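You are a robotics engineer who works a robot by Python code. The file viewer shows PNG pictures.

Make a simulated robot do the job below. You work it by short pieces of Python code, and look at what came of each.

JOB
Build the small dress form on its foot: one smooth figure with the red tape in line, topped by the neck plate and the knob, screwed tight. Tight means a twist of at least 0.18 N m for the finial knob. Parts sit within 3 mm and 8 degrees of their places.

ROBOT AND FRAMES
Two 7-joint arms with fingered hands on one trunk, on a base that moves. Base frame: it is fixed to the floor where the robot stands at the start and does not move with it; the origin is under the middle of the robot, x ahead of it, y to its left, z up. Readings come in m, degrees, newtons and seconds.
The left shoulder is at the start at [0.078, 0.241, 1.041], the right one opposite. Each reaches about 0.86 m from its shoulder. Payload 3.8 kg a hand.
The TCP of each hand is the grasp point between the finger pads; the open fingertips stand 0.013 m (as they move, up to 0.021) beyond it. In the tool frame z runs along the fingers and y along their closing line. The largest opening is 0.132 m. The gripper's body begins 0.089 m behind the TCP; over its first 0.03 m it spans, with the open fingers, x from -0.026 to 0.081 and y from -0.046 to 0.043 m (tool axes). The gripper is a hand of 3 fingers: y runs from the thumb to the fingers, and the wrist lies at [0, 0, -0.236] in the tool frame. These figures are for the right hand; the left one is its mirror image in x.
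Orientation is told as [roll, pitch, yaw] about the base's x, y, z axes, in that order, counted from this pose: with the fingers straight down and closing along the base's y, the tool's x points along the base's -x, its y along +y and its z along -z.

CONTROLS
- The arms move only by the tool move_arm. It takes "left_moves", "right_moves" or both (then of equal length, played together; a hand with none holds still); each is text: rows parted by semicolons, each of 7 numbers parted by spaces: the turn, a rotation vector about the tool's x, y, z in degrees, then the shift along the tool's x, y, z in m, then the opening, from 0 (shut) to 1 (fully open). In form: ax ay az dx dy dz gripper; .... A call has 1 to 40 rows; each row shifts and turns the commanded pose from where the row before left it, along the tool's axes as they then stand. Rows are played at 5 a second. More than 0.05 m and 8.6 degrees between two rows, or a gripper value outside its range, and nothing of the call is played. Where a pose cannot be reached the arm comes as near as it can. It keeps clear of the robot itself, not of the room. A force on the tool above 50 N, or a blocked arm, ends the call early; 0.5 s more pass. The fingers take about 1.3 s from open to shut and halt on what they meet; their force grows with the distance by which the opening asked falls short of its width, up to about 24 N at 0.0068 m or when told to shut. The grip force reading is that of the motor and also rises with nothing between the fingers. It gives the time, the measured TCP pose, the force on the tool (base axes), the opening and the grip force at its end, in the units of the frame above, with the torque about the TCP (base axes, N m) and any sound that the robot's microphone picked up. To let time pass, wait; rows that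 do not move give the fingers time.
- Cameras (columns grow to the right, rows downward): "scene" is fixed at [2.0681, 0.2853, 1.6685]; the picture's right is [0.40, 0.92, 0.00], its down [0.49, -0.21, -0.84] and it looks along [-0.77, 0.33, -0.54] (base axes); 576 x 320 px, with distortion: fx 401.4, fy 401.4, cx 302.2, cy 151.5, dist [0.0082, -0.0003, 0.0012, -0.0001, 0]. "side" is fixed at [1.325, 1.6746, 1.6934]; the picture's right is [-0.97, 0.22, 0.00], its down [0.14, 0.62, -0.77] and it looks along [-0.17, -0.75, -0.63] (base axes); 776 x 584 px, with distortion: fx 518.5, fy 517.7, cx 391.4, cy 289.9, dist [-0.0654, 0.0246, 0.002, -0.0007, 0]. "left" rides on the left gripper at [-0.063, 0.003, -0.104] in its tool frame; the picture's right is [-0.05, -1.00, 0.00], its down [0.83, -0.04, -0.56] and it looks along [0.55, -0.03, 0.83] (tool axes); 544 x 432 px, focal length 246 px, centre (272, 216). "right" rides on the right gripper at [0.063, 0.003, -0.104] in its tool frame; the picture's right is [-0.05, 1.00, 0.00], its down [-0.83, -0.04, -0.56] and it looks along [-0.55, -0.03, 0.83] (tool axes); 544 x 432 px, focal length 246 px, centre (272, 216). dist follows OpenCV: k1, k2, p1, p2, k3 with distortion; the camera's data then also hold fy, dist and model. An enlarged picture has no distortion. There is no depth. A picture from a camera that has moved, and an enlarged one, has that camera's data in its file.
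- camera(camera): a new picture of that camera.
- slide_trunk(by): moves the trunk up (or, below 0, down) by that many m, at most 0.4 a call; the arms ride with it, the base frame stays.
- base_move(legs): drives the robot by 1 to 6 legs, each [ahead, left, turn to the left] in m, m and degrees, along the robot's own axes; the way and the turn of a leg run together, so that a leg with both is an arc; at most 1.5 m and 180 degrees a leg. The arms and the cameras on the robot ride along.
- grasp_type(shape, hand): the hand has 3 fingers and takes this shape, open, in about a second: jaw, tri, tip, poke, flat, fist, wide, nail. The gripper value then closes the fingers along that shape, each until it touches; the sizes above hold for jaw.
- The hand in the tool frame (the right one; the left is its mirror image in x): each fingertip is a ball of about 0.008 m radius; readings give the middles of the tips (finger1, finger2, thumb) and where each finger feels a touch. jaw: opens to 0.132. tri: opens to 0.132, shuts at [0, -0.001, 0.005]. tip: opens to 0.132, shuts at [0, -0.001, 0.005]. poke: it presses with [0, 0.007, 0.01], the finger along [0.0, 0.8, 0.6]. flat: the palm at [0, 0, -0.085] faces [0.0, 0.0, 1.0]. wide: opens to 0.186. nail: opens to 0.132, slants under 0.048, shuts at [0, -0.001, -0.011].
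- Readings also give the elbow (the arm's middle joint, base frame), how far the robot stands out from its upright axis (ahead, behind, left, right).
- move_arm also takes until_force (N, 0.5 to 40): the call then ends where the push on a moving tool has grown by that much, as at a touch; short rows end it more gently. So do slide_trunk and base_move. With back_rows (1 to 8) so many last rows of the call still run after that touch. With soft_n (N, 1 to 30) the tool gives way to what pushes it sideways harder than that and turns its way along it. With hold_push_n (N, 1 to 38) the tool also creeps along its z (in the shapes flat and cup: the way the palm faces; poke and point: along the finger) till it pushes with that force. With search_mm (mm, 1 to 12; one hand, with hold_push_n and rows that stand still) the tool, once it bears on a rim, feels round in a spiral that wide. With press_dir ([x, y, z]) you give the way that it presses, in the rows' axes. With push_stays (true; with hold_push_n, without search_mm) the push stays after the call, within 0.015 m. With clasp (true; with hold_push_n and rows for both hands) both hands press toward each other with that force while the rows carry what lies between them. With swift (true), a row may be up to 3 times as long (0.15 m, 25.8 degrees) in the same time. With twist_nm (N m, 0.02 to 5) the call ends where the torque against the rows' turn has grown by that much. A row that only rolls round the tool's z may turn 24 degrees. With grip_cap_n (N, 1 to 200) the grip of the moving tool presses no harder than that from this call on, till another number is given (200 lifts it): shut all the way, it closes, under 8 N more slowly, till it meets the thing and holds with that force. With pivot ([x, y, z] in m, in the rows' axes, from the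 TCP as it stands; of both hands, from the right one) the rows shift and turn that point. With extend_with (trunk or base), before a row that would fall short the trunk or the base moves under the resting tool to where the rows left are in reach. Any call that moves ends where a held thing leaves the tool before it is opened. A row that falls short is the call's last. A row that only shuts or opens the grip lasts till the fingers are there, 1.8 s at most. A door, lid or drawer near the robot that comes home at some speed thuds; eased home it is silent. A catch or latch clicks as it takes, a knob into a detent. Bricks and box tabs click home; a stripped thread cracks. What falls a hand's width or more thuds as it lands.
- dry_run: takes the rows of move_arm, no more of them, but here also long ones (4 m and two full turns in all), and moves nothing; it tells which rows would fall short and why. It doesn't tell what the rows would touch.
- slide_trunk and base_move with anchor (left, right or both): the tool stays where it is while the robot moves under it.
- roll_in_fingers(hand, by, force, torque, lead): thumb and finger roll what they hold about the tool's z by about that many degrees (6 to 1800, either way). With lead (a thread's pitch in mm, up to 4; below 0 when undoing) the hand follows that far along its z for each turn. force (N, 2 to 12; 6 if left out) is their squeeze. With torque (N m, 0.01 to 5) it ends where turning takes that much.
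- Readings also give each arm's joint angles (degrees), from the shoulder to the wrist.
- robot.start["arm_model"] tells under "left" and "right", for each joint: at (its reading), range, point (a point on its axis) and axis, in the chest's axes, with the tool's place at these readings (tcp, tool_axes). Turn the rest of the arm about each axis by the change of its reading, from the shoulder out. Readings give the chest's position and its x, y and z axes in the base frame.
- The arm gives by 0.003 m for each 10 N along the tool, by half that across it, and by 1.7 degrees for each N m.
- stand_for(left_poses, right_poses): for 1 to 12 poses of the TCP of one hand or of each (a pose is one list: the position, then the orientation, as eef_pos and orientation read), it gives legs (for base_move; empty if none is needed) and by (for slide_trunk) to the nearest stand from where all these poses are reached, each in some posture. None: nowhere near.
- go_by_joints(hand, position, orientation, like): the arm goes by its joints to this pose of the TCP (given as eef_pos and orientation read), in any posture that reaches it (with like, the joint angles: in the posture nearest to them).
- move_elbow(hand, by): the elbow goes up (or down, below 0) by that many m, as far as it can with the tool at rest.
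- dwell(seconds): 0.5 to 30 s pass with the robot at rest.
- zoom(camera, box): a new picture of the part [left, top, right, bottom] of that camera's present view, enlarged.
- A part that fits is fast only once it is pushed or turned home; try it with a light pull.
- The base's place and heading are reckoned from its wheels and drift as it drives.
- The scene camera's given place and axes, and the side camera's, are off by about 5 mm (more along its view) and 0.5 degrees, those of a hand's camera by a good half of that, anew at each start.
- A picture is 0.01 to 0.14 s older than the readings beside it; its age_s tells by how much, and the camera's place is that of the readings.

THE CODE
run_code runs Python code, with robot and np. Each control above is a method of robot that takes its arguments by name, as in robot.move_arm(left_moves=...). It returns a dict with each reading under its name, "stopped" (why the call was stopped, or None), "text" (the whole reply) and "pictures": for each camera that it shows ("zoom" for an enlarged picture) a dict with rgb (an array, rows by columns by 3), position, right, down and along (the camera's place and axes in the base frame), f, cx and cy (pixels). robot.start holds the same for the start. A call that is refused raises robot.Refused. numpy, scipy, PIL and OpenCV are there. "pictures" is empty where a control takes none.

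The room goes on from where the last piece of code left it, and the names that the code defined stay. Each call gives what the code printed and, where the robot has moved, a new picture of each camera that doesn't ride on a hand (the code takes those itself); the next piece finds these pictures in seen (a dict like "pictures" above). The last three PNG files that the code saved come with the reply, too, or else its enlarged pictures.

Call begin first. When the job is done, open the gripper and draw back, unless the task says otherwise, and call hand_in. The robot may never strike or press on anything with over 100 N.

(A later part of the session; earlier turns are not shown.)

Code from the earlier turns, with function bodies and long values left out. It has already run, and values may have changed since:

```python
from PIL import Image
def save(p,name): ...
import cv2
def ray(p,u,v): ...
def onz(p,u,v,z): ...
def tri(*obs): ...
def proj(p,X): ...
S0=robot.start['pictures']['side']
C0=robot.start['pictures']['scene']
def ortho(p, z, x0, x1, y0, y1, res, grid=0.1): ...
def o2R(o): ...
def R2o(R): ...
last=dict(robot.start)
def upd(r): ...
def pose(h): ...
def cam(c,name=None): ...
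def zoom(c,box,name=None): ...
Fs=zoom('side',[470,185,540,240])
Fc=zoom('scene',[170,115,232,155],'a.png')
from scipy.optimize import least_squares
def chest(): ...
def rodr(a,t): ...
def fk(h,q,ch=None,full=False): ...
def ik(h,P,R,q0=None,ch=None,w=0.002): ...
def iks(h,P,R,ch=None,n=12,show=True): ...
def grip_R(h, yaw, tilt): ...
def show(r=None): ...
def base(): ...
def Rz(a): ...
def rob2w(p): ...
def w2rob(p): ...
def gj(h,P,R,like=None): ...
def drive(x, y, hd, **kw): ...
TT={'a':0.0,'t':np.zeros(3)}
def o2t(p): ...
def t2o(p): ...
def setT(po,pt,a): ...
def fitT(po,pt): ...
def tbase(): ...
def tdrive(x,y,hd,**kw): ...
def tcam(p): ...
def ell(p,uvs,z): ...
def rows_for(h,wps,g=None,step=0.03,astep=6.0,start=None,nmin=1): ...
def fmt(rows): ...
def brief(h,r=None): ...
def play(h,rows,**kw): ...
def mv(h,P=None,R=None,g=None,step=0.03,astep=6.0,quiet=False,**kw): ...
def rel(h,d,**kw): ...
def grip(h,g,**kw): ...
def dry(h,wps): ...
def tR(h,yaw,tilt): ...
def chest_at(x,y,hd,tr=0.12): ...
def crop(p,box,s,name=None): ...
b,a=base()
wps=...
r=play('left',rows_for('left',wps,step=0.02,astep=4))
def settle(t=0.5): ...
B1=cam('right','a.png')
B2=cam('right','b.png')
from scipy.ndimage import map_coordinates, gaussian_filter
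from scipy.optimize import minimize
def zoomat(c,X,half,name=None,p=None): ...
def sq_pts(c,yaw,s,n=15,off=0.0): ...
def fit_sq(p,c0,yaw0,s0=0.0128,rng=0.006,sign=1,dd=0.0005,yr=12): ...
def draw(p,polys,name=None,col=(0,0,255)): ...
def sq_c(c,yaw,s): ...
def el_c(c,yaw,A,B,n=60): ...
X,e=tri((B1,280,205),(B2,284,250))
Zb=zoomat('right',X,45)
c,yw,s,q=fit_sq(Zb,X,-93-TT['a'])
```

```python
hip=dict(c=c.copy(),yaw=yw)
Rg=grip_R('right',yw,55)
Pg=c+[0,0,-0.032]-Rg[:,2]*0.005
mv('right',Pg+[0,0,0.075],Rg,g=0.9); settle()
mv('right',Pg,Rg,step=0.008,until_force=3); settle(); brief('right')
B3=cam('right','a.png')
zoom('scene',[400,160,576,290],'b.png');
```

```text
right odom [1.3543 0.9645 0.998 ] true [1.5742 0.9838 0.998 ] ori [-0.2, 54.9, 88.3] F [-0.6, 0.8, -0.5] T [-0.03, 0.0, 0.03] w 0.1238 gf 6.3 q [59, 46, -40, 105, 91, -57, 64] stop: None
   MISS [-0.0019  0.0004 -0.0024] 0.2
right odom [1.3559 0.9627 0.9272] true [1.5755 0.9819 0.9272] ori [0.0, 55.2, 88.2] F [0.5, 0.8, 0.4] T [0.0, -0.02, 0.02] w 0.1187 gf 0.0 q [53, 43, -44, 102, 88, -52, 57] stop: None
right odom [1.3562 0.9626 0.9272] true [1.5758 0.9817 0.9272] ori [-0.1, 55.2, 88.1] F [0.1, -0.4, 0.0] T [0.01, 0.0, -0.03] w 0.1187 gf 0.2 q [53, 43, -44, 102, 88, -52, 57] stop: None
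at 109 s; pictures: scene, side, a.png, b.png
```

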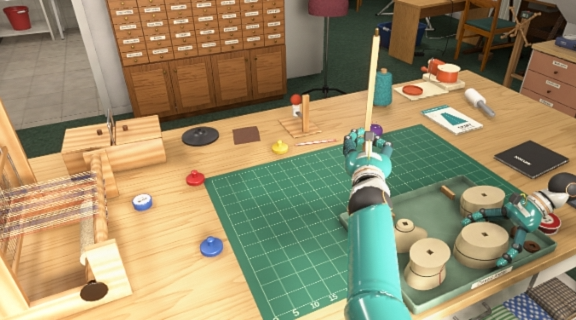

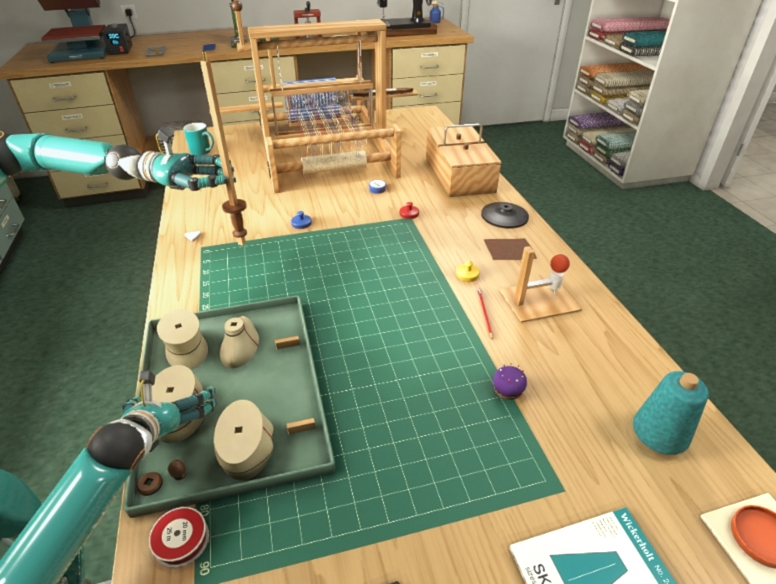

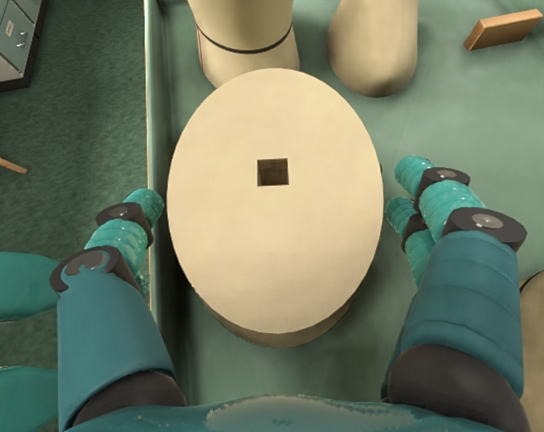

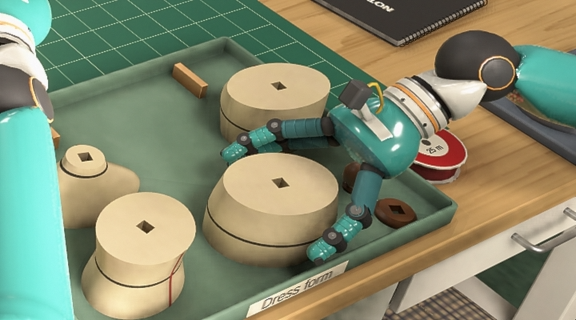

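```python
def hole_in_hand(h,guess_tool,yaw_hint,name=None,half=45,s0=0.0124,tilt=55):
    P,R=pose(h); X=P+R@guess_tool
    Z=zoomat(h,X,half)
    c,yw,s,q=fit_sq(Z,X,yaw_hint,s0)
    if name: draw(Z,[sq_c(c,yw,s)],name)
    return c,yw,s,R.T@(c-P)
def hyaw(h):
    P,R=pose(h); y=R[:,1]*(1 if h=='left' else -1); return np.degrees(np.arctan2(y[1],y[0]))-90
P,R=pose('right'); gt=R.T@(hip['c']-P)
print(hole_in_hand('right',gt,hyaw('right')),hyaw('right'))
grip('right',0.0,grip_cap_n=7); 
r=grip('right',0.0,grip_cap_n=200); settle(); print(last['right_fingertips'],r.get('right_touch'))
print(hole_in_hand('right',gt,hyaw('right')),hyaw('right'))
rel('right',[0,0,0.03],step=0.008); r=settle(1.0); print(r['right_mean force']); brief('right')
print(hole_in_hand('right',gt,hyaw('right'),'a.png'),hyaw('right'))
B4=cam('right','b.png')
zoom('scene',[400,160,576,290],'c.png');
```

```text
(array([1.3566, 0.959 , 0.9545]), np.float64(-91.91020959908809), np.float64(0.012106984162774588), array([ 0.0244, -0.0005, -0.0126])) -91.81788505192901
right odom [1.356  0.9627 0.9273] true [1.5756 0.9819 0.9273] ori [-0.1, 55.1, 88.2] F [0.1, 0.1, -0.1] T [0.02, -0.01, -0.03] w 0.0916 gf 7.1 q [53, 43, -44, 102, 88, -52, 57] stop: None
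right odom [1.3562 0.9626 0.9274] true [1.5758 0.9817 0.9274] ori [-0.3, 55.1, 88.1] F [-1.0, -1.3, 0.2] T [0.0, -0.07, -0.02] w 0.0866 gf 23.6 q [53, 43, -44, 102, 88, -52, 57] stop: None
[[0.0118, 0.05, 0.0048], [-0.0116, 0.0529, 0.0051], [0.0001, -0.0551, 0.004]] [[0.011, 0.0453, 0.006], [-0.0115, 0.0484, 0.0052], [-0.0016, -0.0487, 0.0045]]
(array([1.3579, 0.9593, 0.9547]), np.float64(-92.67701583347944), np.float64(0.012146024772699418), array([ 0.0243, -0.0018, -0.0129])) -91.65395370119177
right odom [1.356  0.962  0.9577] true [1.5756 0.9812 0.9577] ori [-0.1, 55.0, 88.2] F [-0.2, 0.6, -1.4] T [-0.02, -0.02, -0.02] w 0.0858 gf 24.2 q [56, 44, -42, 104, 89, -54, 61] stop: None
[-0.09, 0.31, -1.03]
right odom [1.3558 0.9621 0.9574] true [1.5754 0.9813 0.9574] ori [-0.1, 55.0, 88.2] F [-0.6, 0.4, -1.3] T [0.01, 0.0, 0.06] w 0.0858 gf 24.3 q [56, 44, -42, 104, 89, -54, 60] stop: None
(array([1.3577, 0.9592, 0.9847]), np.float64(-92.83084648762588), np.float64(0.012207844753520384), array([ 0.024 , -0.002 , -0.0133])) -91.71808476820704
at 114 s; pictures: scene, side, a.png, b.png, c.png
```

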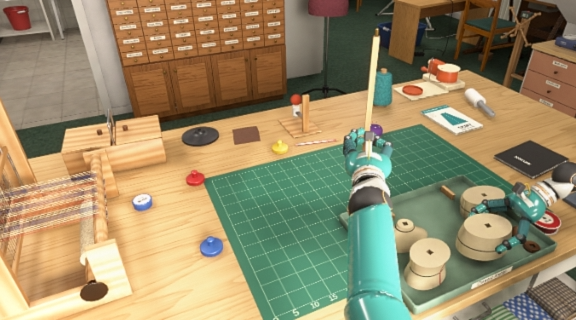

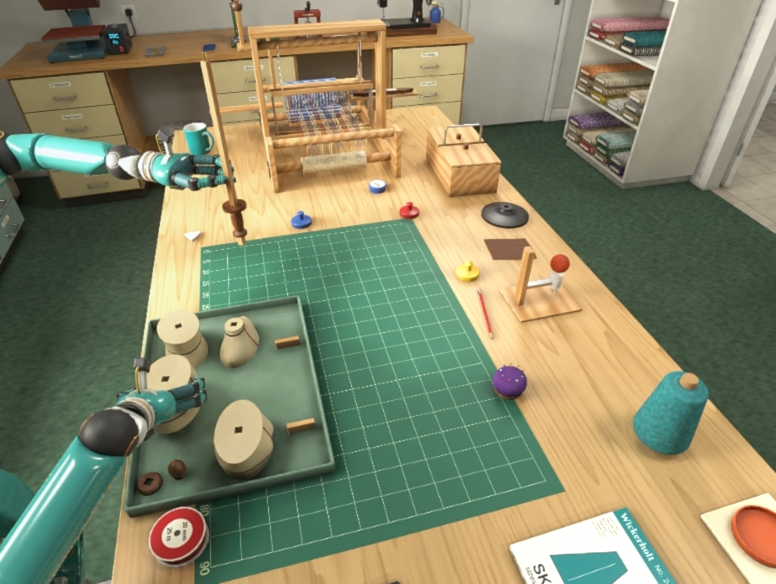

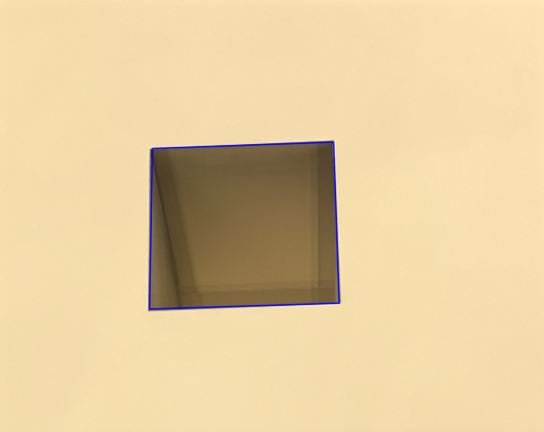

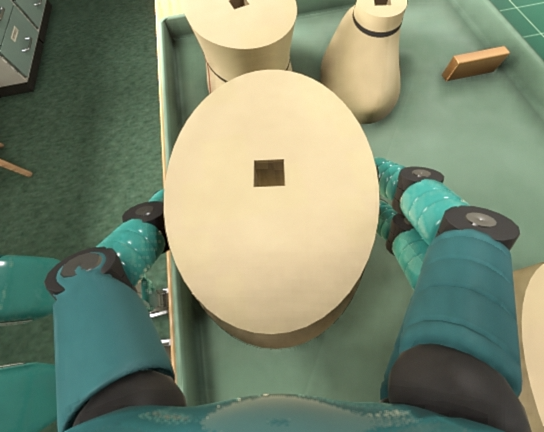

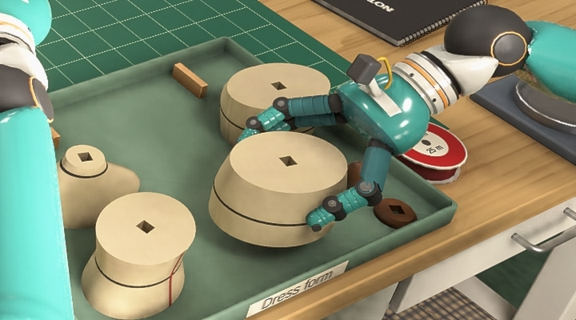

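```python
hipt=hole_in_hand('right',gt,hyaw('right'))[3]
rel('right',[0,0,0.15],step=0.02)
tdrive(2.2,0.95,180)
b,a=base()
mv('right',rob2w([0.56,-0.18,1.08]),grip_R('right',a+5,55),step=0.02,astep=4)
mv('left',rob2w([0.60,0.17,1.2]),grip_R('left',a-5,90),step=0.02,astep=4)
for h in ('left','right'):
    r=upd(robot.move_elbow(hand=h,by=-0.3)); print(r['stopped'], w2rob(last[h+'_elbow']))
show()
```

```text
right odom [1.356  0.9637 1.1088] true [1.5758 0.9829 1.1088] ori [-0.1, 55.0, 88.2] F [0.0, 0.3, -0.7] T [-0.02, 0.01, -0.03] w 0.0858 gf 24.0 q [70, 48, -35, 106, 97, -64, 73] stop: None
drive -> [1.9762, 1.0068, -173.5] None
  true (array([2.1968, 0.954 ]), np.float64(179.86212943265485))
right odom [1.4006 1.1229 1.0803] true [1.6385 1.1358 1.0803] ori [-0.2, 55.2, 11.4] F [0.2, -0.1, -1.3] T [-0.01, -0.04, 0.02] w 0.0857 gf 23.9 q [63, 59, -37, 126, 37, -85, 152] stop: None
left odom [1.3983 0.7725 1.2001] true [1.5957 0.788  1.2001] ori [94.2, -89.8, 87.3] F [-1.1, -0.2, -1.4] T [-0.01, -0.02, -0.01] w 0.0061 gf 24.2 q [50, 35, -17, 125, -1, -71, 131] stop: None
None [0.2401 0.2339 0.9336]
None [ 0.2536 -0.274   0.9495]
t 130.0 stopped None base [1.9764, 1.0068, -173.5] out [0.615, 0.28, 0.306, 0.333] trunk [-0.474, 0.008]
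  left [1.3984, 0.7719, 1.1992] [82.0, -89.8, 99.4] F [-0.1, -0.3, -1.1] T [0.01, -0.03, -0.01] w 0.0062 gf 24.2 q [46.1, 4.4, 2.4, 124.3, -3.6, -69.9, 96.2]
  right [1.4008, 1.1234, 1.0798] [-0.2, 55.1, 11.5] F [-0.3, -0.4, -1.6] T [-0.01, -0.01, 0.0] w 0.0853 gf 24.0 q [48.2, 12.9, -0.2, 124.6, 7.7, -106.5, 103.8]
at 130 s; pictures: scene, side, 132_zoom.png
```

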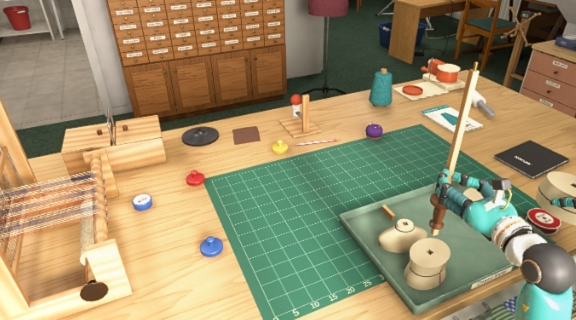

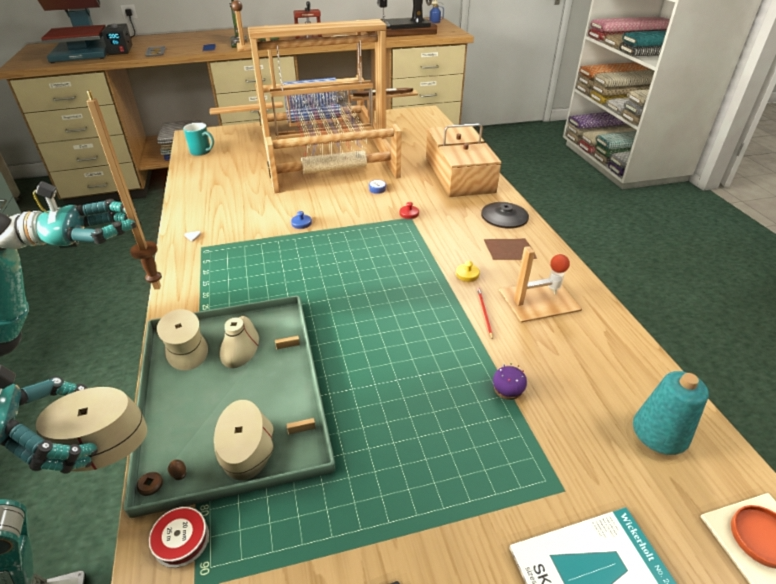

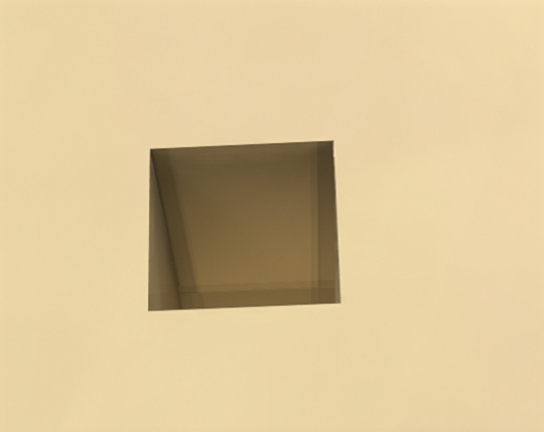

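```python
TB=np.array([[1.727,-0.475,.885],[0.620,-0.515,.885],[0.528,1.90,.885],[1.636,1.94,.885]])
def seg(a,b,n=40): return np.linspace(a,b,n)
ROOM=[seg(TB[i],TB[(i+1)%4]) for i in range(4)]+[seg([0.05,-1.68,0.07],[2.7,-1.58,0.07])]
def overlay(h,name):
    p=cam(h); q=tcam(p); im=np.ascontiguousarray(np.asarray(p['rgb']).astype(np.uint8).copy())
    for L in ROOM:
        ok=((L-q['position'])@q['along'])>0.05
        if ok.sum()>1:
            uv=np.clip(proj(q,L[ok]),-5000,5000); cv2.polylines(im,[np.round(uv).astype(np.int32)],False,(255,0,255),1,cv2.LINE_AA)
    Image.fromarray(im).save(name); return p
tdrive(2.2,0.95,-89)
tdrive(2.2,-0.7,-135)
pl=overlay('left','a.png')
```

```text
drive -> [1.9739, 1.0052, -80.9] None
  true (array([2.1943, 0.9526]), np.float64(-87.53787056734517))
drive -> [2.1858, -0.5662, -126.1] None
  true (array([ 2.2232, -0.6327]), np.float64(-132.73787056734514))
at 145 s; pictures: scene, side, a.png
```

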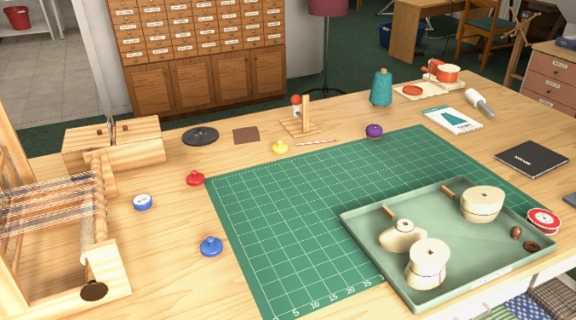

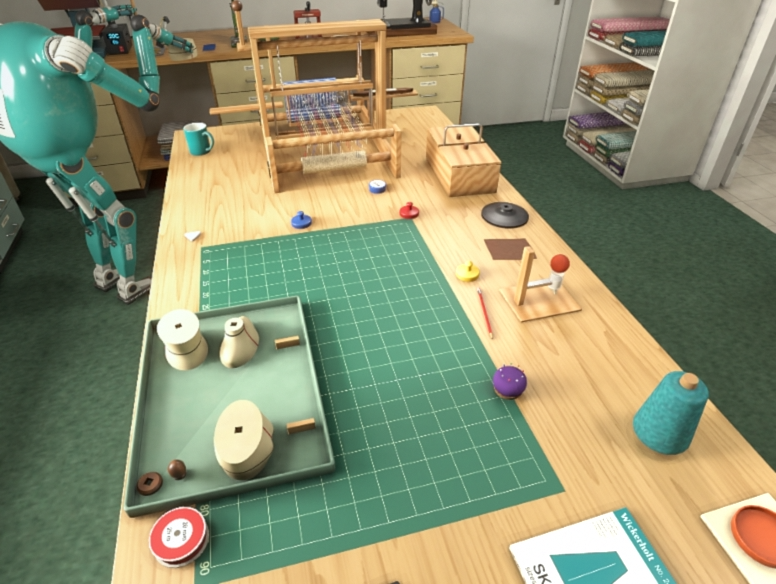

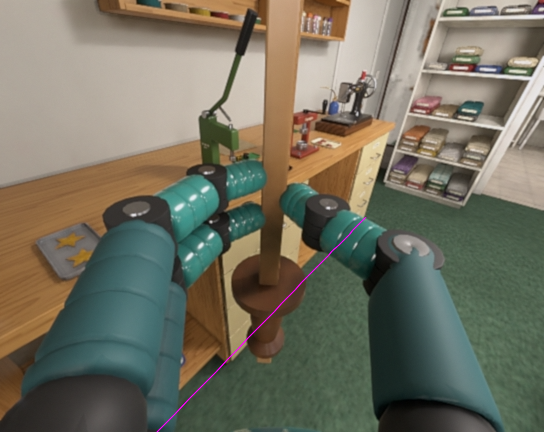

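```python
print('feet',onz(S0,108,277,0.03),onz(S0,133,290,0.03),tbase())
tl=tcam(pl); print('shelf',onz(tl,463,208,0),onz(tl,384,186,0),' true', onz(S0,622,188,0),onz(S0,563,148,0))
tdrive(2.15,-0.85,-178)
tdrive(2.1,-1.0,-178)
pl=overlay('left','a.png')
```

```text
feet [ 2.3114 -0.7489  0.03  ] [ 2.161  -0.6016  0.03  ] (array([ 2.2232, -0.6327]), np.float64(-132.73787056734514))
shelf [-0.9893 -1.047   0.    ] [-0.8722 -1.8386  0.    ]  true [-0.9482 -1.0676  0.    ] [-0.8591 -1.7601  0.    ]
drive -> [2.1367, -0.7885, -172.6] None
  true (array([ 2.1487, -0.8478]), np.float64(-179.23787056734514))
drive -> [2.0998, -0.9438, -171.9] None
  true (array([ 2.0941, -0.9978]), np.float64(-178.53787056734515))
at 152 s; pictures: scene, side, a.png
```

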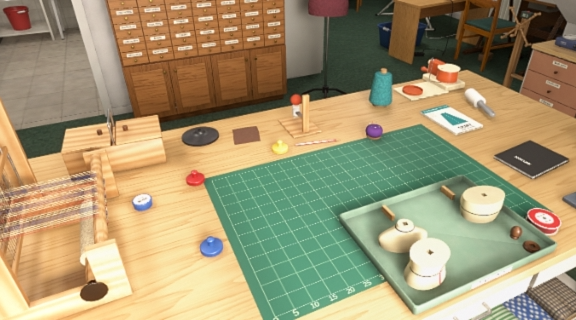

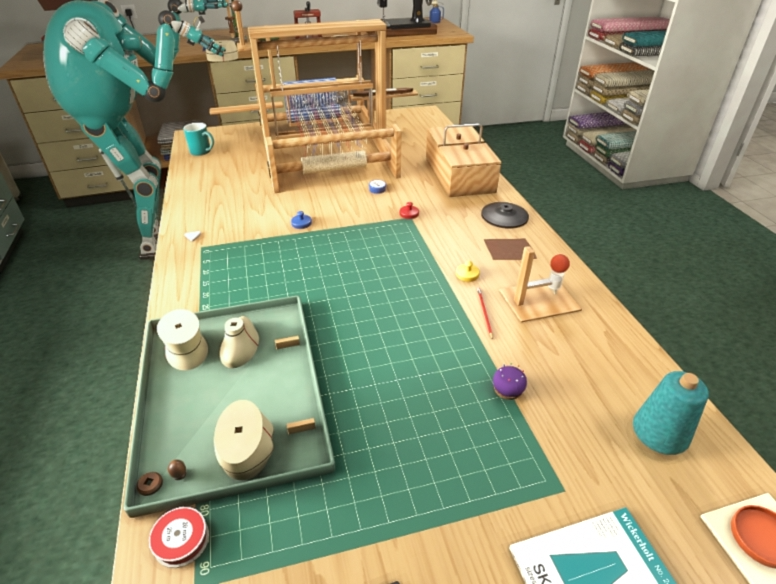

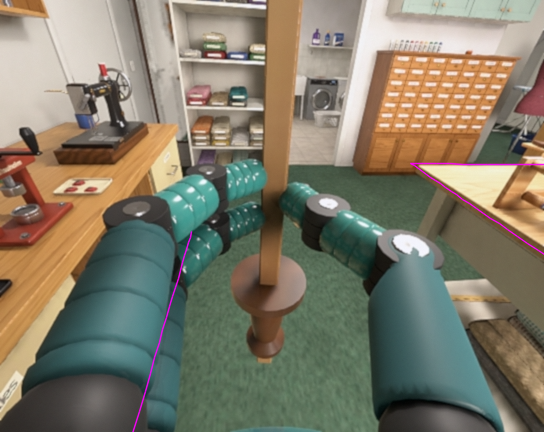

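```python
tdrive(0.0,-1.06,92)
pl=overlay('left','a.png')
```

```text
drive -> [0.0965, -1.2604, 99.6] None
  true (array([ 0.0676, -1.0807]), np.float64(92.96212943265482))
at 166 s; pictures: scene, side, a.png
```

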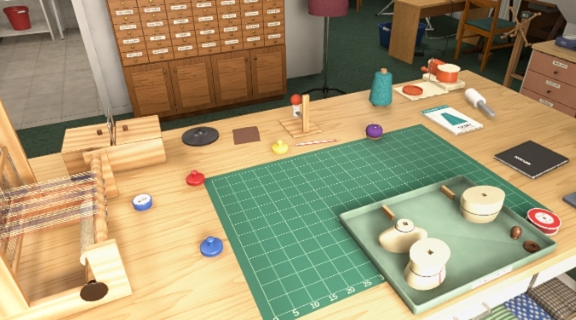

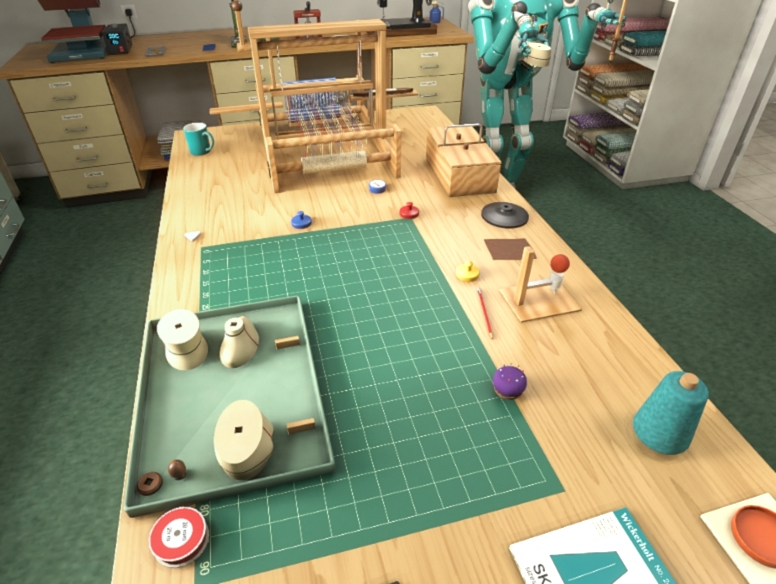

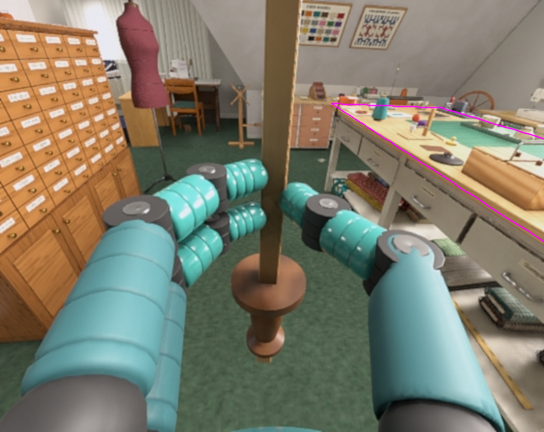

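```python
FOOT=np.array([0.6946,0.4515,0.9187])
c,yw,s,q=fit_sq(Fs,FOOT,4,0.0124,rng=0.002); print(c,yw,s,q)
c,yw,s,q=fit_sq(Fc,FOOT,4,0.0124,rng=0.002); print(c,yw,s,q)
for st in [(0.05,0.6,0),(0.1,0.6,0),(0.15,0.75,-25),(0.1,0.65,-15),(0.05,0.45,0)]:
    print(st)
    for z in (1.36,1.2,1.03):
        o=iks('right',[0.69,0.45,z],grip_R('right',4,55),chest_at(*st),n=6,show=False)
        print('  ',z,[(np.round(q).astype(int).tolist(),int(m)) for q,e,m in o[:2]])
```

```text
[0.6942 0.4509 0.9187] 2.889141070235585 0.011723195140201089 3.135980715808176
[0.6954 0.4519 0.9187] 1.4440543104950379 0.011922720336420051 1.8274620421588978
(0.05, 0.6, 0)
   1.36 [([127, 59, -76, 80, -102, 73, -41], 41), ([119, 57, -63, 80, 71, -80, 137], 34)]
   1.2 [([113, 64, -81, 101, -118, 65, -22], 43), ([86, 51, -39, 100, 46, -87, 142], 27)]
   1.03 [([56, 32, -24, 105, 18, -84, 130], 30), ([94, 60, -84, 106, -142, 60, -7], 21)]
(0.1, 0.6, 0)
   1.36 [([128, 65, -75, 92, -101, 77, -35], 37), ([122, 63, -65, 92, 75, -83, 144], 28)]
   1.2 [([113, 68, -80, 112, -118, 69, -16], 31), ([87, 57, -42, 111, 51, -90, 150], 21)]
   1.03 [([51, 32, -23, 116, 17, -91, 131], 23), ([92, 63, -82, 118, -145, 67, -2], 19)]
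(0.15, 0.75, -25)
   1.36 [([122, 54, -68, 78, -91, 66, -60], 47), ([117, 52, -57, 78, 83, -72, 120], 43)]
   1.2 [([108, 59, -73, 99, -109, 53, -43], 44), ([89, 49, -44, 99, 60, -72, 128], 42)]
   1.03 [([58, 29, -26, 104, 34, -74, 114], 40), ([83, 53, -68, 105, -136, 50, -34], 28)]
(0.1, 0.65, -15)
   1.36 [([126, 51, -72, 78, -98, 69, -47], 43), ([119, 48, -59, 78, 75, -77, 131], 38)]
   1.2 [([113, 55, -78, 99, -115, 59, -28], 44), ([89, 42, -41, 98, 49, -82, 136], 32)]
   1.03 [([60, 26, -30, 103, 23, -80, 125], 35), ([93, 51, -80, 104, -141, 56, -15], 22)]
(0.05, 0.45, 0)
   1.36 [([133, 37, -80, 65, -103, 75, -33], 36), ([123, 33, -59, 65, 61, -86, 142], 28)]
   1.2 [([122, 41, -88, 88, -117, 68, -11], 47), ([90, 22, -34, 87, 25, -98, 139], 17)]
   1.03 [([110, 36, -98, 93, -136, 63, 8], 28), ([64, 9, -28, 92, 1, -88, 131], 26)]
at 166 s; pictures: none, as the robot has not moved
```

```python
b,a=base()
mv('right',rob2w([0.52,-0.28,1.22]),grip_R('right',a+10,55),step=0.02,astep=4)
tdrive(0.0,0.32,8)
show()
pl=overlay('left','a.png')
```

```text
right odom [ 0.2886 -0.6975  1.2217] true [ 0.3235 -0.5438  1.2217] ori [-0.2, 54.8, -70.7] F [-0.8, 0.2, -0.9] T [-0.01, 0.01, 0.04] w 0.0851 gf 23.7 q [62, 44, 11, 120, 47, -114, 112] stop: None
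   MISS [0.0027 0.0035 0.0017] 0.3
drive -> [-0.106, 0.06, 14.6] None
  true (array([0.0191, 0.2542]), np.float64(7.962129432654848))
t 178.3 stopped None base [-0.106, 0.06, 14.6] out [0.615, 0.28, 0.306, 0.488] trunk [-0.474, 0.008]
  left [0.4291, 0.3747, 1.1993] [84.7, -89.9, -75.1] F [0.5, 0.0, -1.2] T [-0.01, 0.01, 0.0] w 0.0063 gf 24.2 q [46.1, 4.3, 2.4, 124.3, -3.7, -69.9, 96.2]
  right [0.4737, -0.0811, 1.2207] [-0.4, 55.0, -155.3] F [0.1, 0.3, -2.3] T [-0.01, -0.02, -0.01] w 0.085 gf 24.2 q [61.9, 43.5, 11.2, 120.1, 47.3, -114.3, 112.3]
at 178 s; pictures: scene, side, a.png
```

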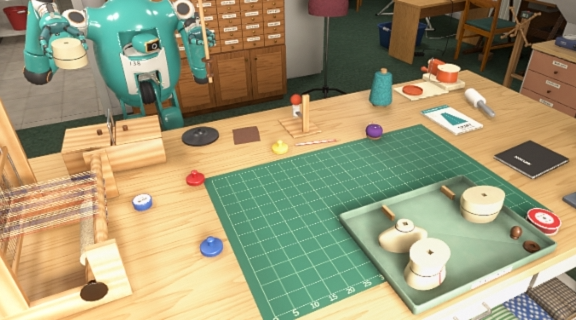

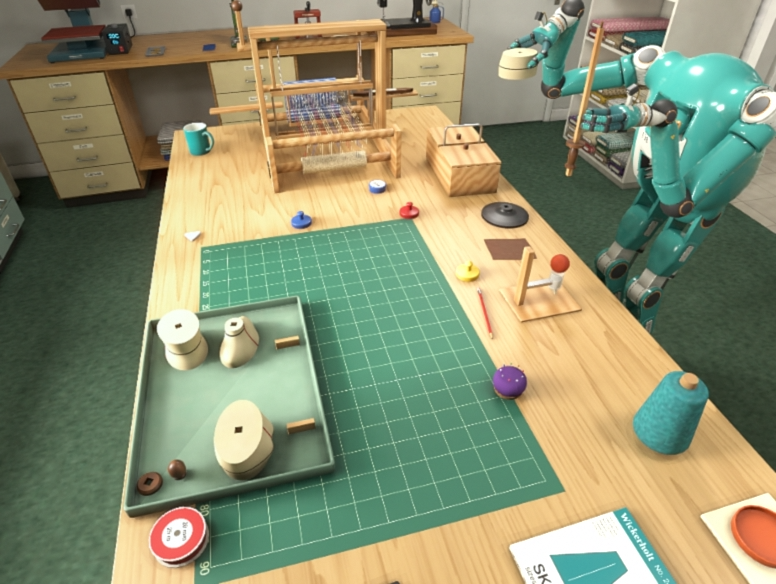

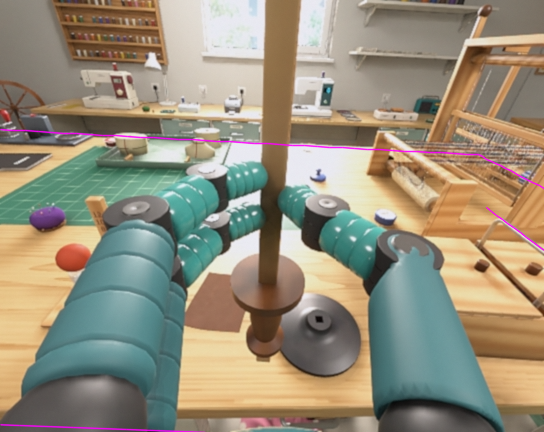

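```python
LM={'foot':FOOT,'blue':tri((S0,301,213),(C0,210,238))[0],'tape':tri((S0,377,184),(C0,142,199))[0],'ball':tri((S0,560,263),(C0,296,100))[0],'post':tri((S0,529,249),(C0,305,95))[0],'pin':tri((S0,510,380),(C0,374,130))[0]}
print(LM)
obs={'foot':(319,320),'blue':(322,170),'tape':(386,214),'ball':(72,258),'post':(95,199),'pin':(47,216)}
fitT([onz(pl,*obs[k],LM[k][2]) for k in ('foot','tape','ball','pin')],[LM[k] for k in ('foot','tape','ball','pin')]); print(tbase())
```

```text
{'foot': array([0.6946, 0.4515, 0.9187]), 'blue': array([1.2878, 0.3645, 0.9264]), 'tape': array([1.0352, 0.2168, 0.9127]), 'ball': array([0.7333, 0.832 , 0.9893]), 'post': array([0.8205, 0.8335, 1.0451]), 'pin': array([0.9444, 1.0687, 0.9085])}
T -8.386727552018717 [0.0939 0.2247 0.    ] res [0.0041 0.0085 0.0043 0.0014]
(array([-0.0022,  0.2996]), np.float64(6.213272447981296))
at 178 s; pictures: none, as the robot has not moved
```

```python
tdrive(0.05,0.3,None)
mv('left',t2o(FOOT+[-0.004,0,0.175]),tR('left',2.3,90),step=0.015,astep=3); settle()
def both(X,hs=32,hc=30,n1='a.png',n2='b.png'):
    return zoomat('side',X,hs,n1,S0), zoomat('scene',X,hc,n2,C0)
Vs,Vc=both(FOOT+[0,0,0.02],50,48)
pl=cam('left','c.png')
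```

```text
drive -> [-0.0558, 0.0678, 14.8] None
  true (array([0.0486, 0.2999]), np.float64(6.413272447981285))
left odom [0.5584 0.3085 1.0916] true [0.6913 0.4485 1.0916] ori [67.3, -89.7, -56.6] F [0.5, -0.2, -1.3] T [-0.01, 0.01, -0.01] w 0.0063 gf 24.0 q [40, -8, -5, 104, -23, -45, 104] stop: None
   MISS [ 0.0011 -0.0029 -0.0021] 0.3
at 183 s; pictures: scene, side, a.png, b.png, c.png
```

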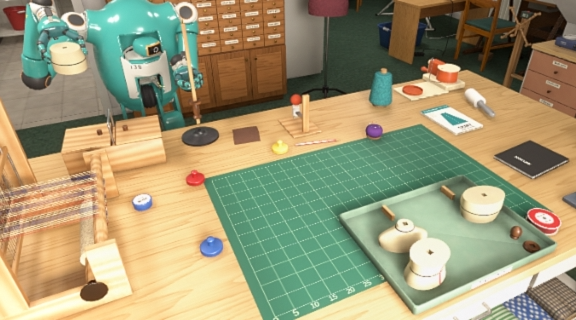

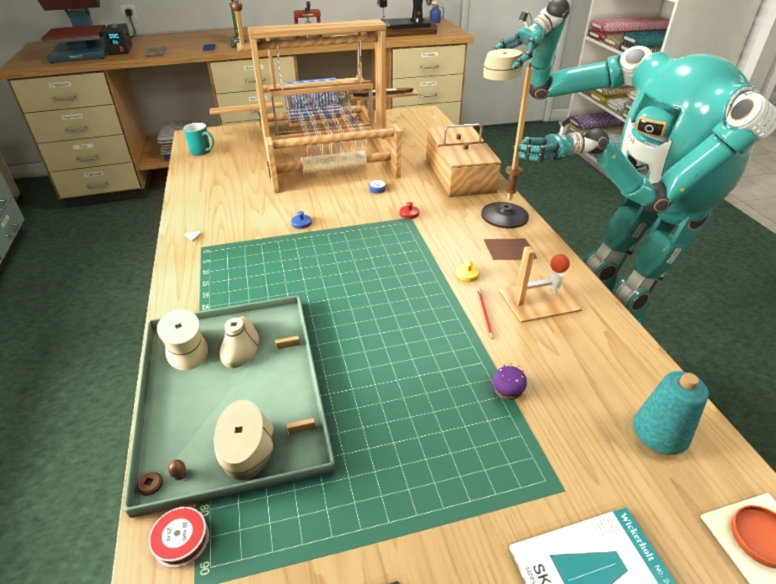

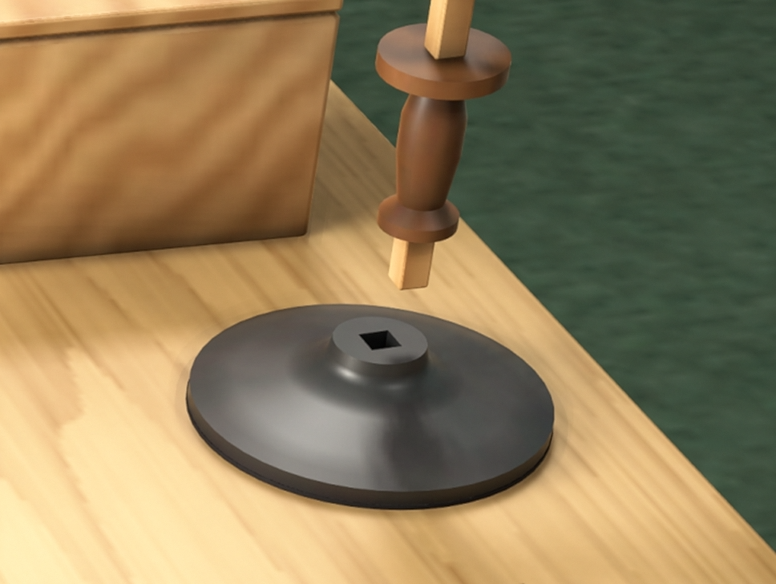

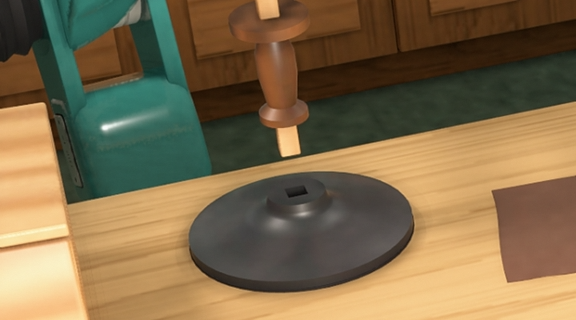

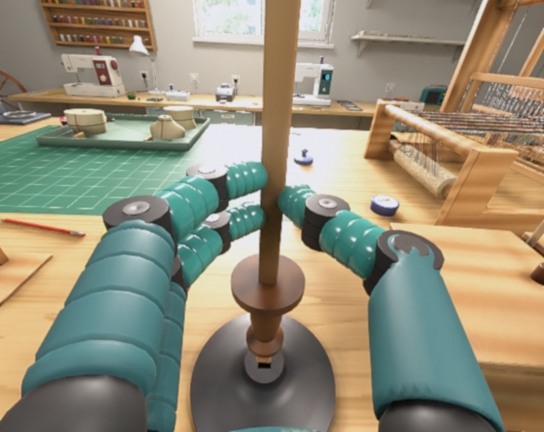

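```python
r=upd(robot.move_elbow(hand='left',by=0.08)); settle(); brief('left')
Vs,Vc=both(FOOT+[-0.003,0,0.013],18,18)
Ts,Tc=both(FOOT+[-0.003,0,0.40],18,18,None,None)
im=np.zeros((584,776+576,3),np.uint8); im[:,:776]=Ts['rgb']; im[:320,776:]=Tc['rgb']; Image.fromarray(im).save('c.png')
print(proj(C0,FOOT+[0,0,.4]))
```

```text
left odom [0.5587 0.3085 1.0921] true [0.6916 0.4484 1.0921] ori [62.2, -89.8, -51.5] F [-1.0, 0.3, -1.2] T [0.02, 0.02, -0.02] w 0.0063 gf 24.1 q [54, 28, -39, 104, -22, -62, 153] stop: None
[[182.2062  22.3798]]
at 185 s; pictures: scene, side, a.png, b.png, c.png
```

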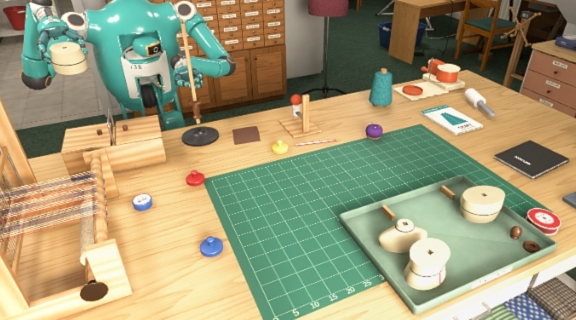

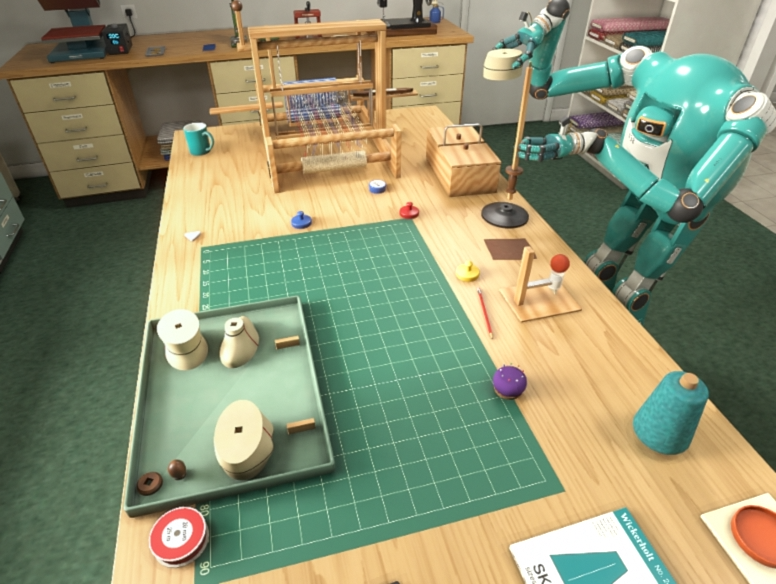

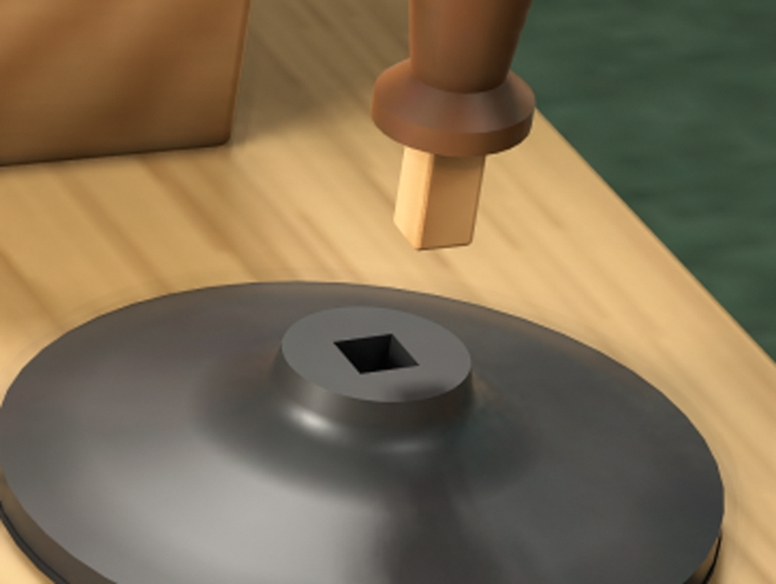

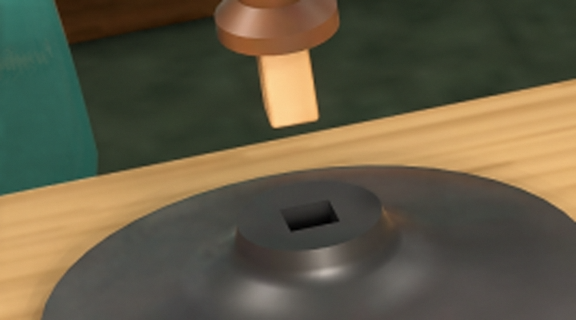

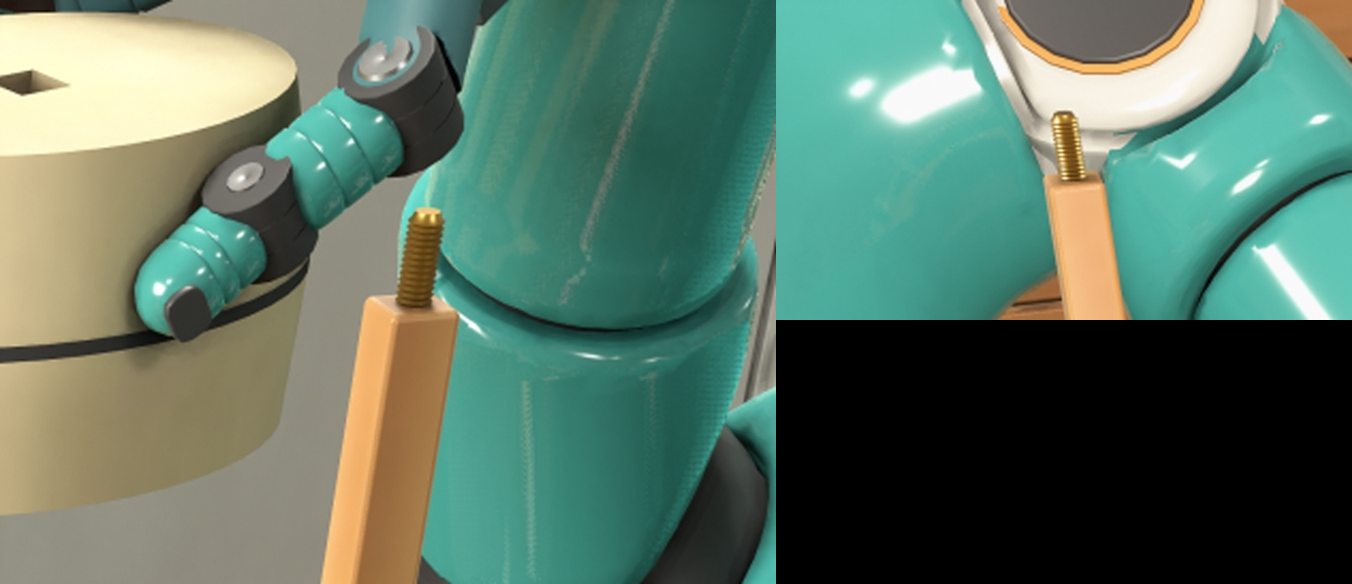

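```python
def fit_corners(obs,z0,s=None,x0=None):
    # obs: (pic,(sx,sy),(u,v)); square corners
    def f(x):
        out=[]
        for p,k,uv in obs:
            X=x[:3]+Rz(x[3])@np.array([k[0],k[1],0])*(x[4] if s is None else s)/2
            out+=list((proj(p,X)[0]-uv)/p['f']*1400)
        return np.array(out+[(x[4]-0.012)*1e-3])
    r=least_squares(f,[*(FOOT[:2] if x0 is None else x0),z0,2,0.012],x_scale=[1e-3,1e-3,1e-3,1,1e-3]); print(r.x,'res mm',np.abs(r.fun).max()); return r.x
sock=fit_corners([(Vs,(1,-1),(333,341)),(Vs,(-1,-1),(392,333)),(Vs,(-1,1),(420,365)),(Vs,(1,1),(360,375)),(Vc,(-1,-1),(281,209)),(Vc,(-1,1),(330,200)),(Vc,(1,1),(340,222)),(Vc,(1,-1),(290,232))],0.918)
ten=fit_corners([(Vs,(1,-1),(393,221)),(Vs,(1,1),(418,251)),(Vs,(-1,1),(473,244)),(Vc,(-1,-1),(264,109)),(Vc,(1,-1),(273,129)),(Vc,(1,1),(319,121))],0.94)
top=fit_corners([(Ts,(1,-1),(365,297)),(Ts,(1,1),(393,317)),(Ts,(-1,1),(458,314)),(Tc,(-1,-1),(1044-776,175)),(Tc,(1,-1),(1050-776,188)),(Tc,(1,1),(1104-776,183))],1.32)
tip=tri((Ts,427,213),(Tc,1064-776,114)); print(tip)
print('lean deg',np.degrees((top[:2]-ten[:2])/(top[2]-ten[2])), top[2]-ten[2])
```

```text
[0.6949 0.4521 0.9188 0.9103 0.0125] res mm 0.6549910041161926
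[0.6873 0.4522 0.944  2.007  0.0113] res mm 0.9530930542116669
[0.6897 0.4527 1.3169 1.6092 0.0109] res mm 2.5741928988849416
(array([0.6897, 0.4527, 1.3307]), [0.0022, 0.0022])
lean deg [0.3657 0.0655] 0.372806218651223
at 185 s; pictures: none, as the robot has not moved
```

```python
def trel(h,d,**kw): return rel(h,Rz(-TT['a'])@np.array(d,float),**kw)
trel('left',[0.0076,0,-0.021],step=0.005); settle(); brief('left')
Vs,Vc=both(FOOT+[0,0,0.006],12,12)
```

```text
left odom [0.5665 0.3108 1.0719] true [0.6996 0.4496 1.0719] ori [58.1, -89.8, -47.5] F [-0.6, 1.0, -0.8] T [-0.02, -0.01, -0.01] w 0.0063 gf 23.9 q [50, 24, -35, 101, -25, -57, 150] stop: None
left odom [0.5663 0.311  1.0719] true [0.6995 0.4498 1.0719] ori [57.2, -89.8, -46.4] F [-0.1, -0.2, -1.2] T [0.02, 0.01, -0.03] w 0.0063 gf 24.1 q [50, 24, -35, 101, -25, -57, 150] stop: None
at 187 s; pictures: scene, side, a.png, b.png
```

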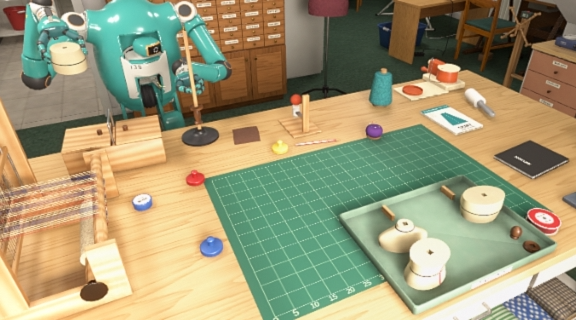

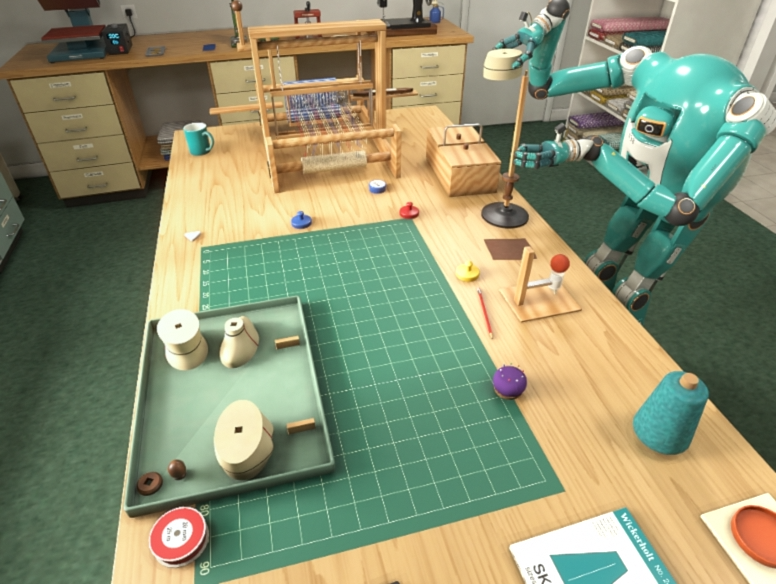

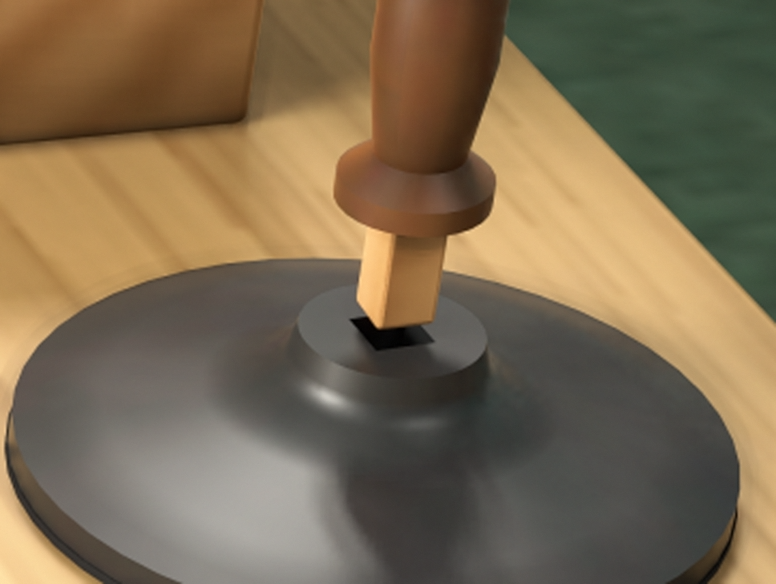

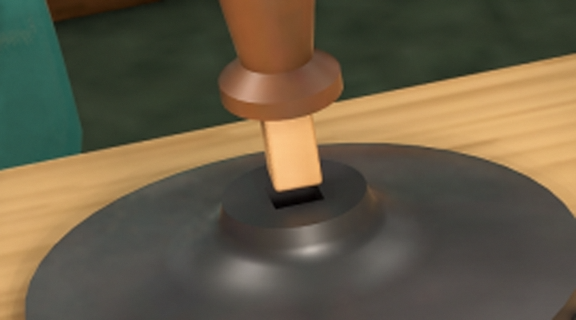

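```python
ten=fit_corners([(Vs,(1,-1),(356,300)),(Vs,(1,1),(380,330)),(Vs,(-1,1),(434,323)),(Vc,(-1,-1),(267,173)),(Vc,(1,-1),(276,192)),(Vc,(1,1),(323,184))],0.924)
d=sock[:3]-ten[:3]; print(d)
z0=pose('left')[0][2]
trel('left',[d[0],d[1],-0.002],step=0.003); settle(); brief('left')
r=rel('left',[0,0,-0.026],step=0.002,until_force=3); print(r['text'].split('\n')[:3]); settle(); brief('left'); print('went down',z0-pose('left')[0][2], 'gap was',-d[2])
Vs,Vc=both(FOOT+[0,0,0.006],12,12)
```

```text
[0.6952 0.4526 0.9233 1.9206 0.0113] res mm 0.723313903660159
[-0.0003 -0.0004 -0.0044]
left odom [0.5667 0.3096 1.0698] true [0.6997 0.4484 1.0698] ori [57.9, -89.7, -47.2] F [0.5, -0.3, -0.8] T [0.0, -0.05, -0.03] w 0.0063 gf 23.8 q [50, 24, -35, 101, -26, -57, 150] stop: None
left odom [0.5667 0.3096 1.0698] true [0.6997 0.4484 1.0698] ori [58.1, -89.8, -47.5] F [0.8, 0.2, -1.6] T [0.0, -0.01, 0.04] w 0.0063 gf 24.1 q [50, 24, -35, 101, -26, -57, 150] stop: None
left odom [0.5654 0.3102 1.0632] true [0.6985 0.4492 1.0632] ori [40.5, -89.8, -29.9] F [-0.4, 0.1, -3.1] T [0.01, 0.03, -0.01] w 0.0063 gf 24.1 q [49, 23, -35, 101, -26, -56, 150] stop: stopped in row 6 (left hand): the force on the tool changed by as much as was asked; the commanded pose now lies on the row's line, as far along as the tool got
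   MISS [-0.0013  0.0006  0.0194] 0.1
['t: 189.5', 'left_eef_pos: [0.5654, 0.3102, 1.0632]', 'left_orientation: [40.5, -89.8, -29.9]']
left odom [0.5652 0.3094 1.0653] true [0.6982 0.4484 1.0653] ori [56.9, -89.9, -46.3] F [0.6, 0.6, -2.2] T [0.0, 0.02, 0.01] w 0.0063 gf 24.1 q [49, 23, -35, 101, -27, -56, 150] stop: None
went down 0.006600000000000161 gap was 0.004442848635320962
at 190 s; pictures: scene, side, a.png, b.png
```

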